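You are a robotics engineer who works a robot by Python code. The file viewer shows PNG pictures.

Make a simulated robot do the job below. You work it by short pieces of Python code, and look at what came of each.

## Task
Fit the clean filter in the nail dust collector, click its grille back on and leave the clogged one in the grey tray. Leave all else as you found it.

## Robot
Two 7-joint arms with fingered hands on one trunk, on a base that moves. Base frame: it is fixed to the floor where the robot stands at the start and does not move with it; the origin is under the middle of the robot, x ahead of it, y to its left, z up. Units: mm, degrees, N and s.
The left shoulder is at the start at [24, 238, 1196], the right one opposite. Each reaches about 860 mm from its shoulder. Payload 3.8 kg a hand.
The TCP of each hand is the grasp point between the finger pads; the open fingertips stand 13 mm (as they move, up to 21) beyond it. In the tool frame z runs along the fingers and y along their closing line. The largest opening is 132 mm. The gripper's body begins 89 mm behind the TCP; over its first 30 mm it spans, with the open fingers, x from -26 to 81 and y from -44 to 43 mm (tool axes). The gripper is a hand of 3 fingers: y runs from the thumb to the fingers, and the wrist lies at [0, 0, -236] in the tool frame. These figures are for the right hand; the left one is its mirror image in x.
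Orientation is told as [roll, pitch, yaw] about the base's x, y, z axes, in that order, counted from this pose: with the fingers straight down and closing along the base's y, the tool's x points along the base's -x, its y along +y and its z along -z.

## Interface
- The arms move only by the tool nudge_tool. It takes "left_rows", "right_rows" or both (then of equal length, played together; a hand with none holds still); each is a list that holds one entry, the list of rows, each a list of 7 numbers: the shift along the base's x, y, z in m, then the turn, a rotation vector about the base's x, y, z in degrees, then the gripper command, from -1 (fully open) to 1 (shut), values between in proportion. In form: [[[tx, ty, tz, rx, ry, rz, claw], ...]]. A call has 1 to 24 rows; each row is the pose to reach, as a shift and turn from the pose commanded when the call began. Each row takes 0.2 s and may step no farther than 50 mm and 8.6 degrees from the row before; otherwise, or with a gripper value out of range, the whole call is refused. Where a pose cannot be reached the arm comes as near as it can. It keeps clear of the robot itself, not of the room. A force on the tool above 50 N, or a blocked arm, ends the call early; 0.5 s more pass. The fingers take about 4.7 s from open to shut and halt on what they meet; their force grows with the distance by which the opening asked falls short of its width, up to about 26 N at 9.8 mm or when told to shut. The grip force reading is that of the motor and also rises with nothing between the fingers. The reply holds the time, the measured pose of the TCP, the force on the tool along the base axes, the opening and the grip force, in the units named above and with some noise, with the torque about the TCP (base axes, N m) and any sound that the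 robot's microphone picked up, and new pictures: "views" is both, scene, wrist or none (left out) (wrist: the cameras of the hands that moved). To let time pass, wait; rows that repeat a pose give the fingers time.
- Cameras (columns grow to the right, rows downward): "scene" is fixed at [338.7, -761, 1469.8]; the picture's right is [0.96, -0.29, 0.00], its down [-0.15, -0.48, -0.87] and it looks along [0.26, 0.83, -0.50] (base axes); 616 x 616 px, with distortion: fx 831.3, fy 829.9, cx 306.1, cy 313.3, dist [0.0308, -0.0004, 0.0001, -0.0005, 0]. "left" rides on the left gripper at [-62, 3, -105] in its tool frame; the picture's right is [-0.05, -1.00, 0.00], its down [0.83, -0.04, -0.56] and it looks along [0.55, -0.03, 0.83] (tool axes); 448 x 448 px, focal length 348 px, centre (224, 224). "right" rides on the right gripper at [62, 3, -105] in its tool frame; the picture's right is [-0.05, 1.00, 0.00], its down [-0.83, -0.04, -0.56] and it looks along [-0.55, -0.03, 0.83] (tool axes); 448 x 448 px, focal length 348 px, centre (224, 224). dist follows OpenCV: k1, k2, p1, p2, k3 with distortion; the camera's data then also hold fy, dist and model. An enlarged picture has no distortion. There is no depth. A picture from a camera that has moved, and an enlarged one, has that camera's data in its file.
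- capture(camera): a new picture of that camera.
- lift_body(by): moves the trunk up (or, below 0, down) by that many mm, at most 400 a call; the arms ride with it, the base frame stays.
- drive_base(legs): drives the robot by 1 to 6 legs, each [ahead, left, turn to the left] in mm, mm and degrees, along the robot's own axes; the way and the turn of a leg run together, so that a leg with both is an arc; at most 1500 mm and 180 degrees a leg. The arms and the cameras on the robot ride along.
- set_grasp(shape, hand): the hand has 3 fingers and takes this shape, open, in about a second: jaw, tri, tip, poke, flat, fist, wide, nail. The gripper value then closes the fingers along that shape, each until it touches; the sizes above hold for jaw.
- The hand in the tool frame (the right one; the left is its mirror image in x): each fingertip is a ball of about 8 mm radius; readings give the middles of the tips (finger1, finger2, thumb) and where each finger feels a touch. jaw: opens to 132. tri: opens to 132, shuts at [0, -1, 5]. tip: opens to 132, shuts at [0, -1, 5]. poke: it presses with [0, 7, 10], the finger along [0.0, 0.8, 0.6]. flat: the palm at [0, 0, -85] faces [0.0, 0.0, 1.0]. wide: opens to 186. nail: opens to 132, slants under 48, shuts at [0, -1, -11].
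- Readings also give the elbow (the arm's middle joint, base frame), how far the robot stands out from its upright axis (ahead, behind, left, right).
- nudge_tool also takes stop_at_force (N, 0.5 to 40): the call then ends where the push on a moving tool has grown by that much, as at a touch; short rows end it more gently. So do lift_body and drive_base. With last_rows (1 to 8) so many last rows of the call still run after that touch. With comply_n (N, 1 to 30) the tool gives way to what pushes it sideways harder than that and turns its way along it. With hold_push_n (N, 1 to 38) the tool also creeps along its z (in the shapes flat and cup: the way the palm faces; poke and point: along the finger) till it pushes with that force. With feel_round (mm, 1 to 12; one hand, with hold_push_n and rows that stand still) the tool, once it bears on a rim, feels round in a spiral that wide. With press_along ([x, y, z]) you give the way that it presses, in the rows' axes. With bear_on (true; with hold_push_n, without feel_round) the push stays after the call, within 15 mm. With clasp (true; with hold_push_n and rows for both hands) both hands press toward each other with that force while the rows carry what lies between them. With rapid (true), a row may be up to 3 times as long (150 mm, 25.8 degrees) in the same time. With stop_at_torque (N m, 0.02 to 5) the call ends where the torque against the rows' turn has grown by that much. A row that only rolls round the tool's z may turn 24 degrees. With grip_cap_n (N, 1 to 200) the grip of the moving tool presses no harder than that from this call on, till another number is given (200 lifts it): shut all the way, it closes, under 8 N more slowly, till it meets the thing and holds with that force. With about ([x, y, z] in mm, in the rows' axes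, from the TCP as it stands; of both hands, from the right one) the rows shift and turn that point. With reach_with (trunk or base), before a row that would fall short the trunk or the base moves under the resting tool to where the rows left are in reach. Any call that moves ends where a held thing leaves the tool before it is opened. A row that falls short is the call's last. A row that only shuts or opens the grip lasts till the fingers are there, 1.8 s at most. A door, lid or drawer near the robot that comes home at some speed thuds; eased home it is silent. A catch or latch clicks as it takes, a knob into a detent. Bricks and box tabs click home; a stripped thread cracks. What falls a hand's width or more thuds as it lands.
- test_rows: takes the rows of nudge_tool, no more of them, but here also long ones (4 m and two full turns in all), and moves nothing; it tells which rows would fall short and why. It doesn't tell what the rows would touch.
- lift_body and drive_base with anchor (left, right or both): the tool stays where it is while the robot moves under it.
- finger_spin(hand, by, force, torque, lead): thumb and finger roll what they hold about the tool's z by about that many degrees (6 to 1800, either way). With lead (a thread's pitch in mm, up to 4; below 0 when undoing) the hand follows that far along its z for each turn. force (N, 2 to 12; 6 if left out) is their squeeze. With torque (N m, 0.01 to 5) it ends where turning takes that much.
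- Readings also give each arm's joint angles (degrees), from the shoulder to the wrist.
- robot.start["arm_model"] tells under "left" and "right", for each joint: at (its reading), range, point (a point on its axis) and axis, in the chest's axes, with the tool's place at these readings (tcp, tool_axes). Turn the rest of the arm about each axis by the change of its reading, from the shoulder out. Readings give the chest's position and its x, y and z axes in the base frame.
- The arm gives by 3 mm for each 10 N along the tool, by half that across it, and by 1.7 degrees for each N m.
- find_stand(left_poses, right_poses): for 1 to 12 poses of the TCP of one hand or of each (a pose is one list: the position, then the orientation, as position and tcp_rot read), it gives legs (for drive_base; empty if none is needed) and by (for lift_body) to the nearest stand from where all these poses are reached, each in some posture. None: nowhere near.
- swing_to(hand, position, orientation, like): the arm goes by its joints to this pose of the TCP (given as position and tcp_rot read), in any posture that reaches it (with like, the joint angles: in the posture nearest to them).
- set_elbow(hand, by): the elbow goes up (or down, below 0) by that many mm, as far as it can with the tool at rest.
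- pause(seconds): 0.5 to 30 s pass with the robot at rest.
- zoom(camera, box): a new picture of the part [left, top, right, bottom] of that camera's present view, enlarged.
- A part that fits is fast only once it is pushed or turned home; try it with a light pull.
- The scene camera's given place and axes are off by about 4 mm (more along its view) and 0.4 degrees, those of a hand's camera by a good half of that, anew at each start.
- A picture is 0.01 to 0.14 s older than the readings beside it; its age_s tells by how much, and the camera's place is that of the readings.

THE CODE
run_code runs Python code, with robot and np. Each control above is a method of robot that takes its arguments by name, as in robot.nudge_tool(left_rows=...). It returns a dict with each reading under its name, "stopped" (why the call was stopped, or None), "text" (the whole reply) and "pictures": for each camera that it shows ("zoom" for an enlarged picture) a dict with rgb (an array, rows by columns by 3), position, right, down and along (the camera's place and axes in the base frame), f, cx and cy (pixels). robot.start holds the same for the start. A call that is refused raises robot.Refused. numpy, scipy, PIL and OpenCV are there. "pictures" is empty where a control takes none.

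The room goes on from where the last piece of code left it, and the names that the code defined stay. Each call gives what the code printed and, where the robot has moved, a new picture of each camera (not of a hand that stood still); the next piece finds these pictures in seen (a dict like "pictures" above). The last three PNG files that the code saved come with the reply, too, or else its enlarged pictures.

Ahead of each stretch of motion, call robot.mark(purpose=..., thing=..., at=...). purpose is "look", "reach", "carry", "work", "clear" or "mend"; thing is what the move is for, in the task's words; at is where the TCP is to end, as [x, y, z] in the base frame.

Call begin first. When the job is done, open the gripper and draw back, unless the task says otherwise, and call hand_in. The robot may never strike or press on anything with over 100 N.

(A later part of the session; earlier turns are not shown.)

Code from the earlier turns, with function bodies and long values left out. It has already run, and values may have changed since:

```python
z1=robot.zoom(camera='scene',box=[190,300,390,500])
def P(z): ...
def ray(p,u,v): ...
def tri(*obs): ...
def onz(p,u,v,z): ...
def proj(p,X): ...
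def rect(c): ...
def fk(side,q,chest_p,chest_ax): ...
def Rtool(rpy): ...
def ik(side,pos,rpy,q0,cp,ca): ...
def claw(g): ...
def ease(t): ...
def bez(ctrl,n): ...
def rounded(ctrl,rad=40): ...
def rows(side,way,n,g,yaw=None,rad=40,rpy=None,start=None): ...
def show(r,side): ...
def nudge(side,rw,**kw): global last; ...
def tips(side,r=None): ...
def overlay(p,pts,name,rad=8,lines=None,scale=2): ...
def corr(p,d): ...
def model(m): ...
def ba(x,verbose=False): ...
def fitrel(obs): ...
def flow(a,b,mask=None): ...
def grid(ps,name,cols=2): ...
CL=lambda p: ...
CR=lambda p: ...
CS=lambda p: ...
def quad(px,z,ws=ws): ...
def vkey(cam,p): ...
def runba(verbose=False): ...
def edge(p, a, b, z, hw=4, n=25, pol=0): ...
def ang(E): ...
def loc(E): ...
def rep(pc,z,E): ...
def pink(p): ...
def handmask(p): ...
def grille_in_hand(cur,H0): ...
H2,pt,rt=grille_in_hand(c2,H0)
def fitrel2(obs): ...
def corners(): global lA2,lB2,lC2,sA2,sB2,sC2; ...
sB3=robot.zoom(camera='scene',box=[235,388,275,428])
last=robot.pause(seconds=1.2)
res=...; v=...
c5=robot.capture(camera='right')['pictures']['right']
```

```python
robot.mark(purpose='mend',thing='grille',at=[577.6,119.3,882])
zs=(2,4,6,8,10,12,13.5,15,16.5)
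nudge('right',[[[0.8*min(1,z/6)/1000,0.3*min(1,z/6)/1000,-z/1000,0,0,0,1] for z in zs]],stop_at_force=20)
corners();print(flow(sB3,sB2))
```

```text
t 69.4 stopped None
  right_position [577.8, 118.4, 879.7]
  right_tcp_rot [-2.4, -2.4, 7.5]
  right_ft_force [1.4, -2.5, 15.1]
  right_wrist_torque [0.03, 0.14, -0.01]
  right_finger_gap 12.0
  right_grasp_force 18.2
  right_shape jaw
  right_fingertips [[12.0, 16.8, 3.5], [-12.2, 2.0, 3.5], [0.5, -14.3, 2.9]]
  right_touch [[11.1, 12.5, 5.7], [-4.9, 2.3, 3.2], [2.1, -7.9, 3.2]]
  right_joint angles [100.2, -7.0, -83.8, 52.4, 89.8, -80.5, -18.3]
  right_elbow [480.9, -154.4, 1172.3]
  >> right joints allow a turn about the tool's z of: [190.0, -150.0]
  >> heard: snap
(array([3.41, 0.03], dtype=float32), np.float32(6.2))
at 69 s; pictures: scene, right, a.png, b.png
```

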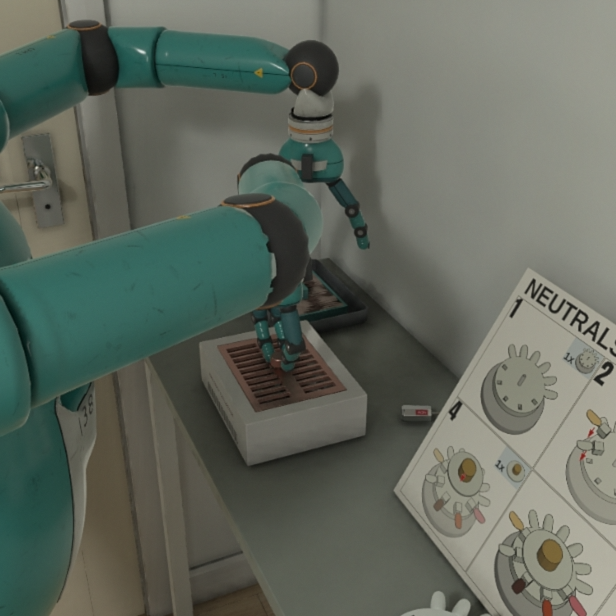

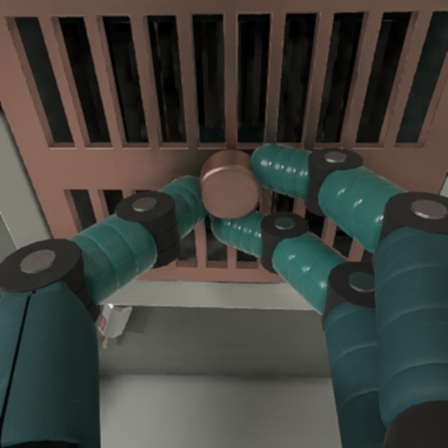

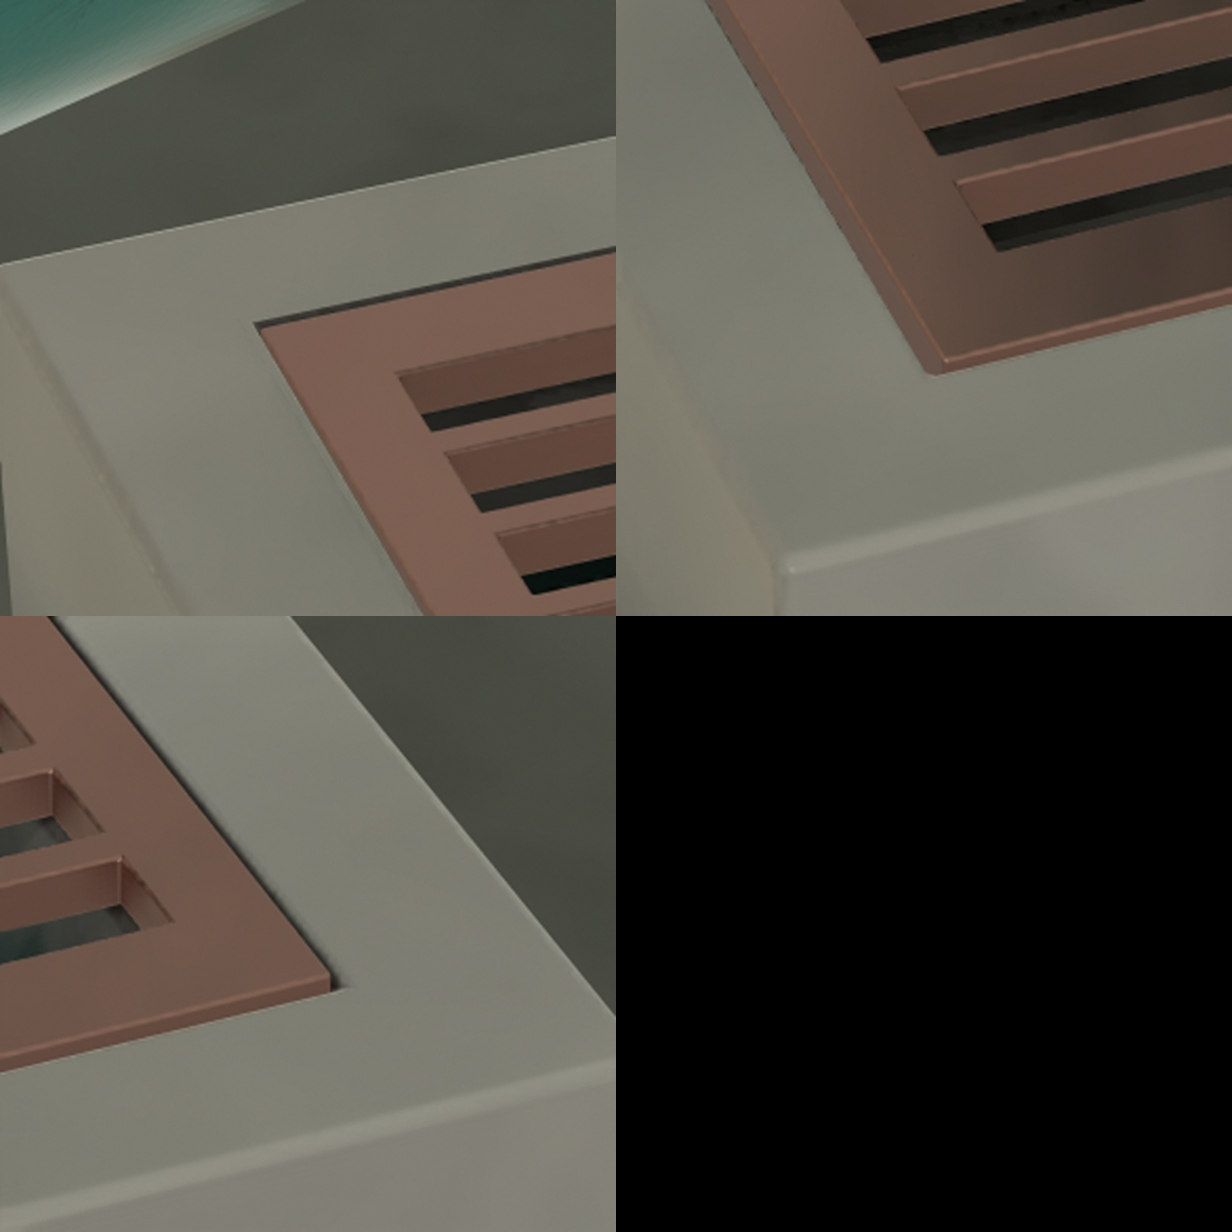

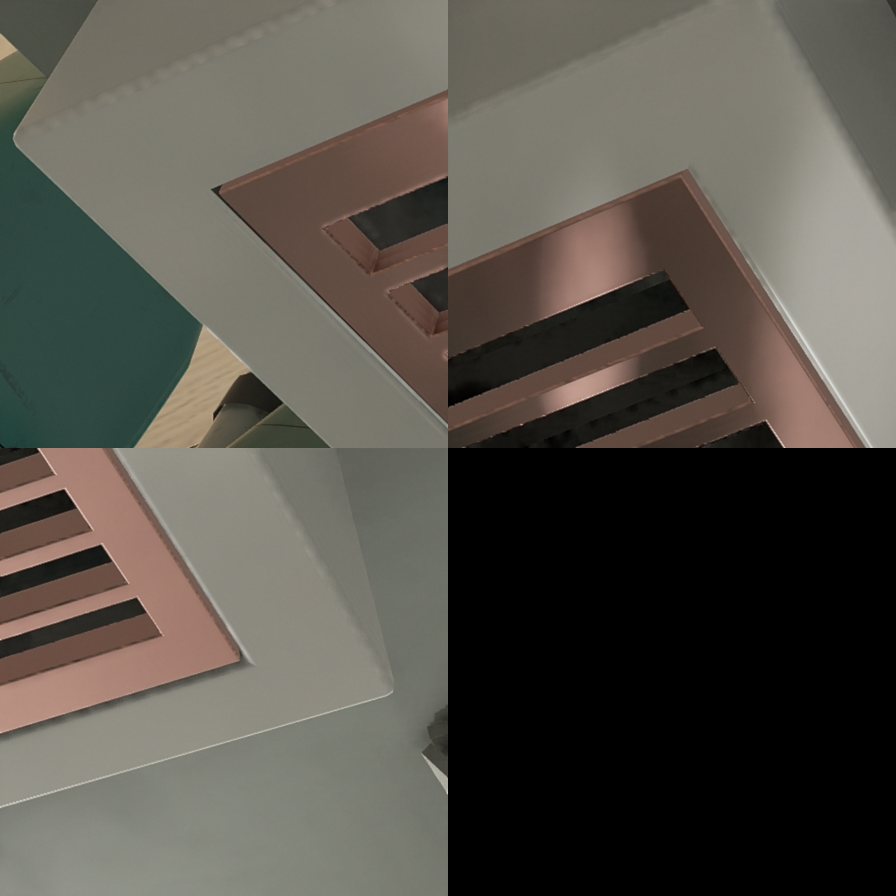

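```python
sBl=sB2
robot.mark(purpose='work',thing='grille',at=[577.6,118.4,881.5])
nudge('right',[[[0,-0.6*min(1,z/6)/1000,z/1000,0,0,0,1] for z in (3,6,7.4,7.9)]])
last=robot.pause(seconds=0.5);show(last,'right')
sB5=robot.zoom(camera='scene',box=[235,388,275,428]);print(flow(sBl,sB5))
```

```text
t 70.4 stopped None
  right_position [578.0, 117.1, 881.6]
  right_tcp_rot [-2.6, -2.5, 7.6]
  right_ft_force [2.3, -0.4, -2.9]
  right_wrist_torque [0.02, 0.0, -0.01]
  right_finger_gap 10.7
  right_grasp_force 17.8
  right_shape jaw
  right_fingertips [[12.0, 16.8, 3.5], [-12.0, 2.2, 4.1], [0.5, -13.4, 3.7]]
  right_touch [[8.4, 13.3, 5.1], [-5.1, 1.9, 4.5], [2.4, -8.2, 3.2]]
  right_joint angles [100.4, -6.6, -83.6, 53.3, 89.7, -80.8, -17.7]
  right_elbow [481.4, -153.5, 1168.8]
  >> right joints allow a turn about the tool's z of: [190.0, -150.0]
t 70.9 stopped None
  right_position [578.0, 117.1, 881.7]
  right_tcp_rot [-2.6, -2.5, 7.6]
  right_ft_force [2.3, 0.3, -2.2]
  right_mean force [2.87, -0.73, -2.18]
  right_wrist_torque [0.06, 0.04, 0.0]
  right_finger_gap 10.6
  right_grasp_force 18.1
  right_shape jaw
  right_fingertips [[12.0, 16.8, 3.5], [-12.0, 2.2, 4.1], [0.5, -13.4, 3.7]]
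  right_touch [[9.0, 13.1, 5.1], [-5.0, 1.8, 3.7], [1.5, -7.6, 3.0]]
  right_joint angles [100.4, -6.6, -83.7, 53.3, 89.7, -80.8, -17.7]
  right_elbow [481.4, -153.5, 1168.8]
(array([-0.08, -0.01], dtype=float32), np.float32(0.3))
at 71 s; pictures: scene, 201_zoom.png
```

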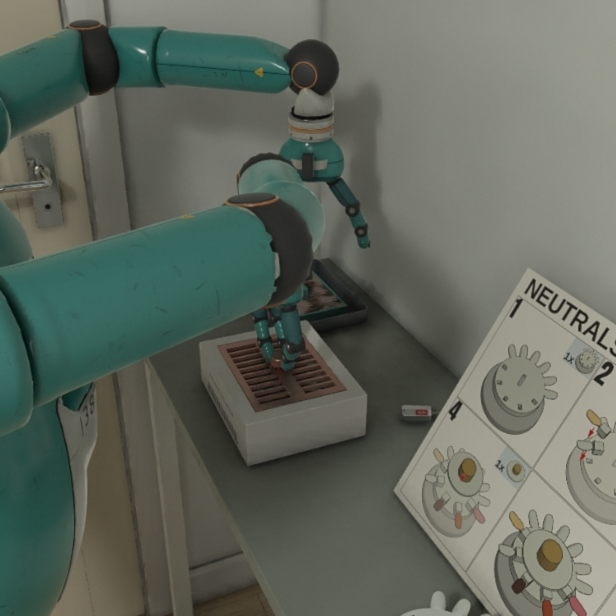

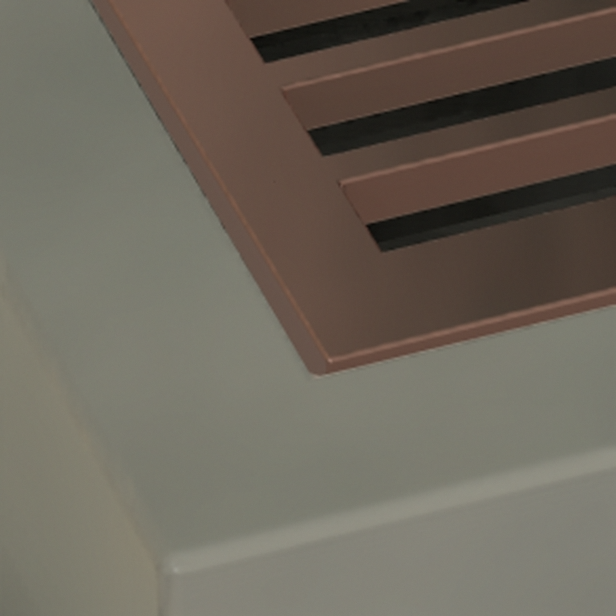

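```python
robot.mark(purpose='clear',thing='grille',at=[555,90,985])
nudge('right',[[[0.0007,0,-0.002,0,0,0,1],[0.0007,0,-0.002,0,0,0,claw(52)]]])
if last['right_finger_gap']>35 and last['right_fingertips'][1][1]>15 and 'pop' not in last['text']:
    p=last['right_position']
    nudge('right',rows('right',[[p[0],p[1],935],[555,90,985]],12,-1,rpy=[0,0,5],rad=25))
    s16=robot.zoom(camera='scene',box=[190,300,390,500]);print('vs start',flow(z1,s16))
    sB6=robot.zoom(camera='scene',box=[235,388,275,428]);print('vs latched',flow(sBl,sB6))
    s17=robot.zoom(camera='scene',box=[225,215,385,375])
```

```text
t 73.8 stopped None
  right_position [577.5, 119.0, 882.9]
  right_tcp_rot [-2.2, -2.3, 7.7]
  right_ft_force [-0.6, -1.5, 4.9]
  right_wrist_torque [0.17, 0.11, 0.02]
  right_finger_gap 56.0
  right_grasp_force 0.1
  right_shape jaw
  right_fingertips [[11.6, 42.4, 6.2], [-12.5, 34.0, 4.5], [-0.2, -34.1, 4.1]]
  right_touch [[15.9, 42.7, 14.2], None, None]
  right_joint angles [100.3, -6.6, -83.4, 53.0, 89.8, -80.8, -18.3]
  right_elbow [481.4, -153.5, 1168.8]
  >> right joints allow a turn about the tool's z of: [190.0, -150.0]
t 76.5 stopped None
  right_position [555.1, 89.7, 982.2]
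  right_tcp_rot [-0.2, 0.1, 4.7]
  right_ft_force [0.8, 0.9, -1.7]
  right_wrist_torque [0.02, 0.01, -0.02]
  right_finger_gap 132.0
  right_grasp_force 0.0
  right_shape jaw
  right_fingertips [[11.9, 74.2, 5.4], [-12.6, 73.7, 5.1], [0.1, -75.4, 3.6]]
  right_joint angles [106.5, 5.8, -76.1, 70.8, 96.4, -87.6, -8.3]
  right_elbow [505.0, -203.6, 1229.5]
  >> right joints allow a turn about the tool's z of: [180.0, -160.0]
vs start (array([0.37, 0.15], dtype=float32), np.float32(0.89))
vs latched (array([ 0.5 , -0.22], dtype=float32), np.float32(105.59))
at 76 s; pictures: scene, right, 205_zoom.png, 206_zoom.png, 207_zoom.png
```

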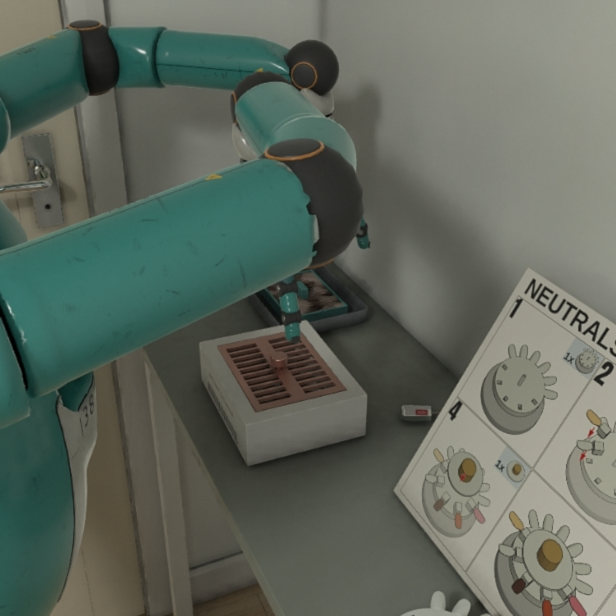

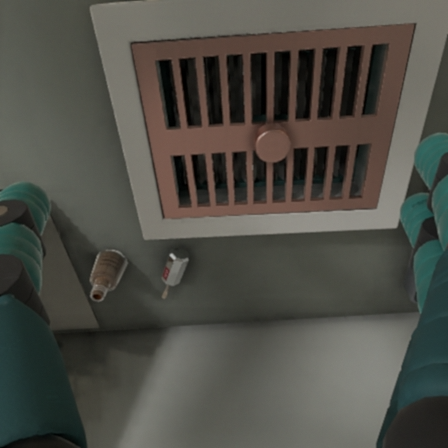

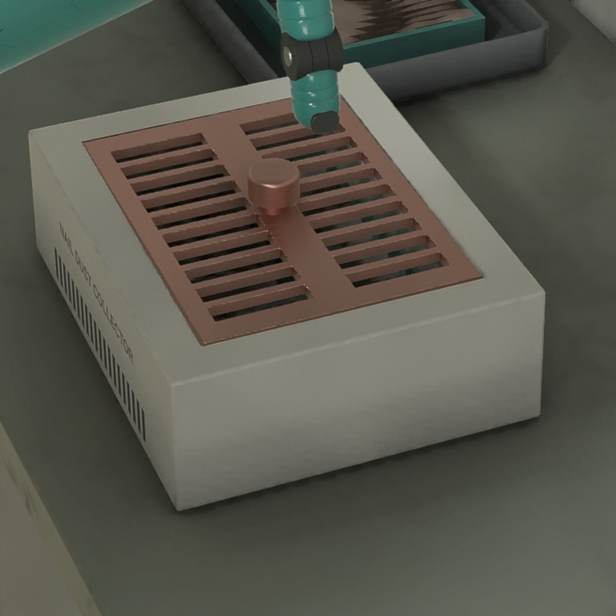

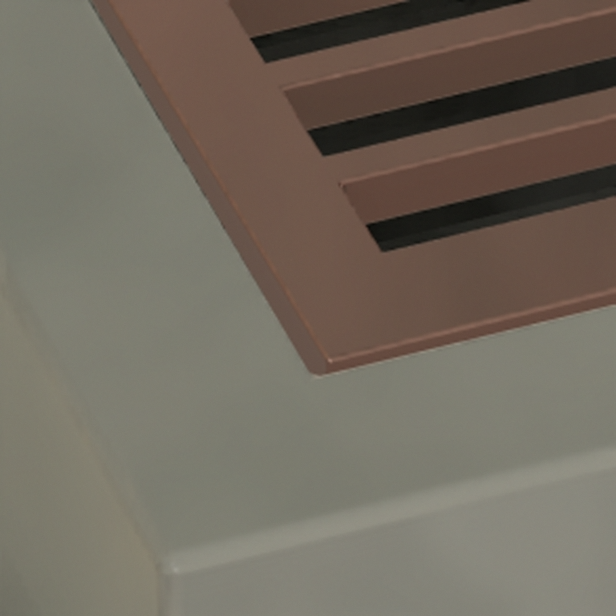

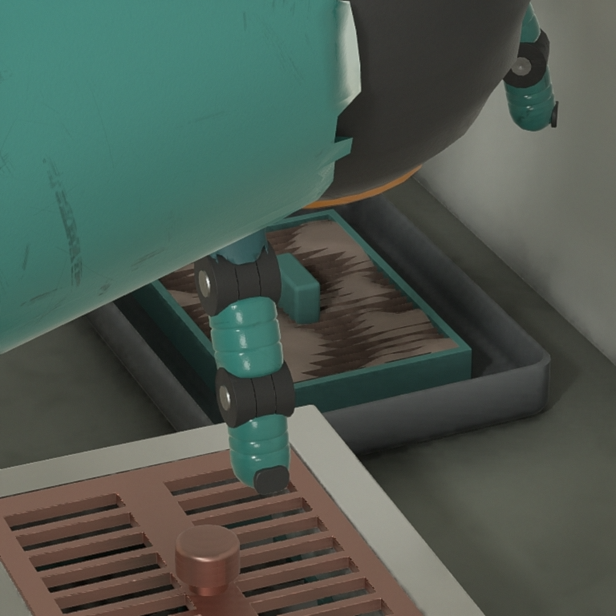

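Request:
hand_in()

```text
Handed in.
```

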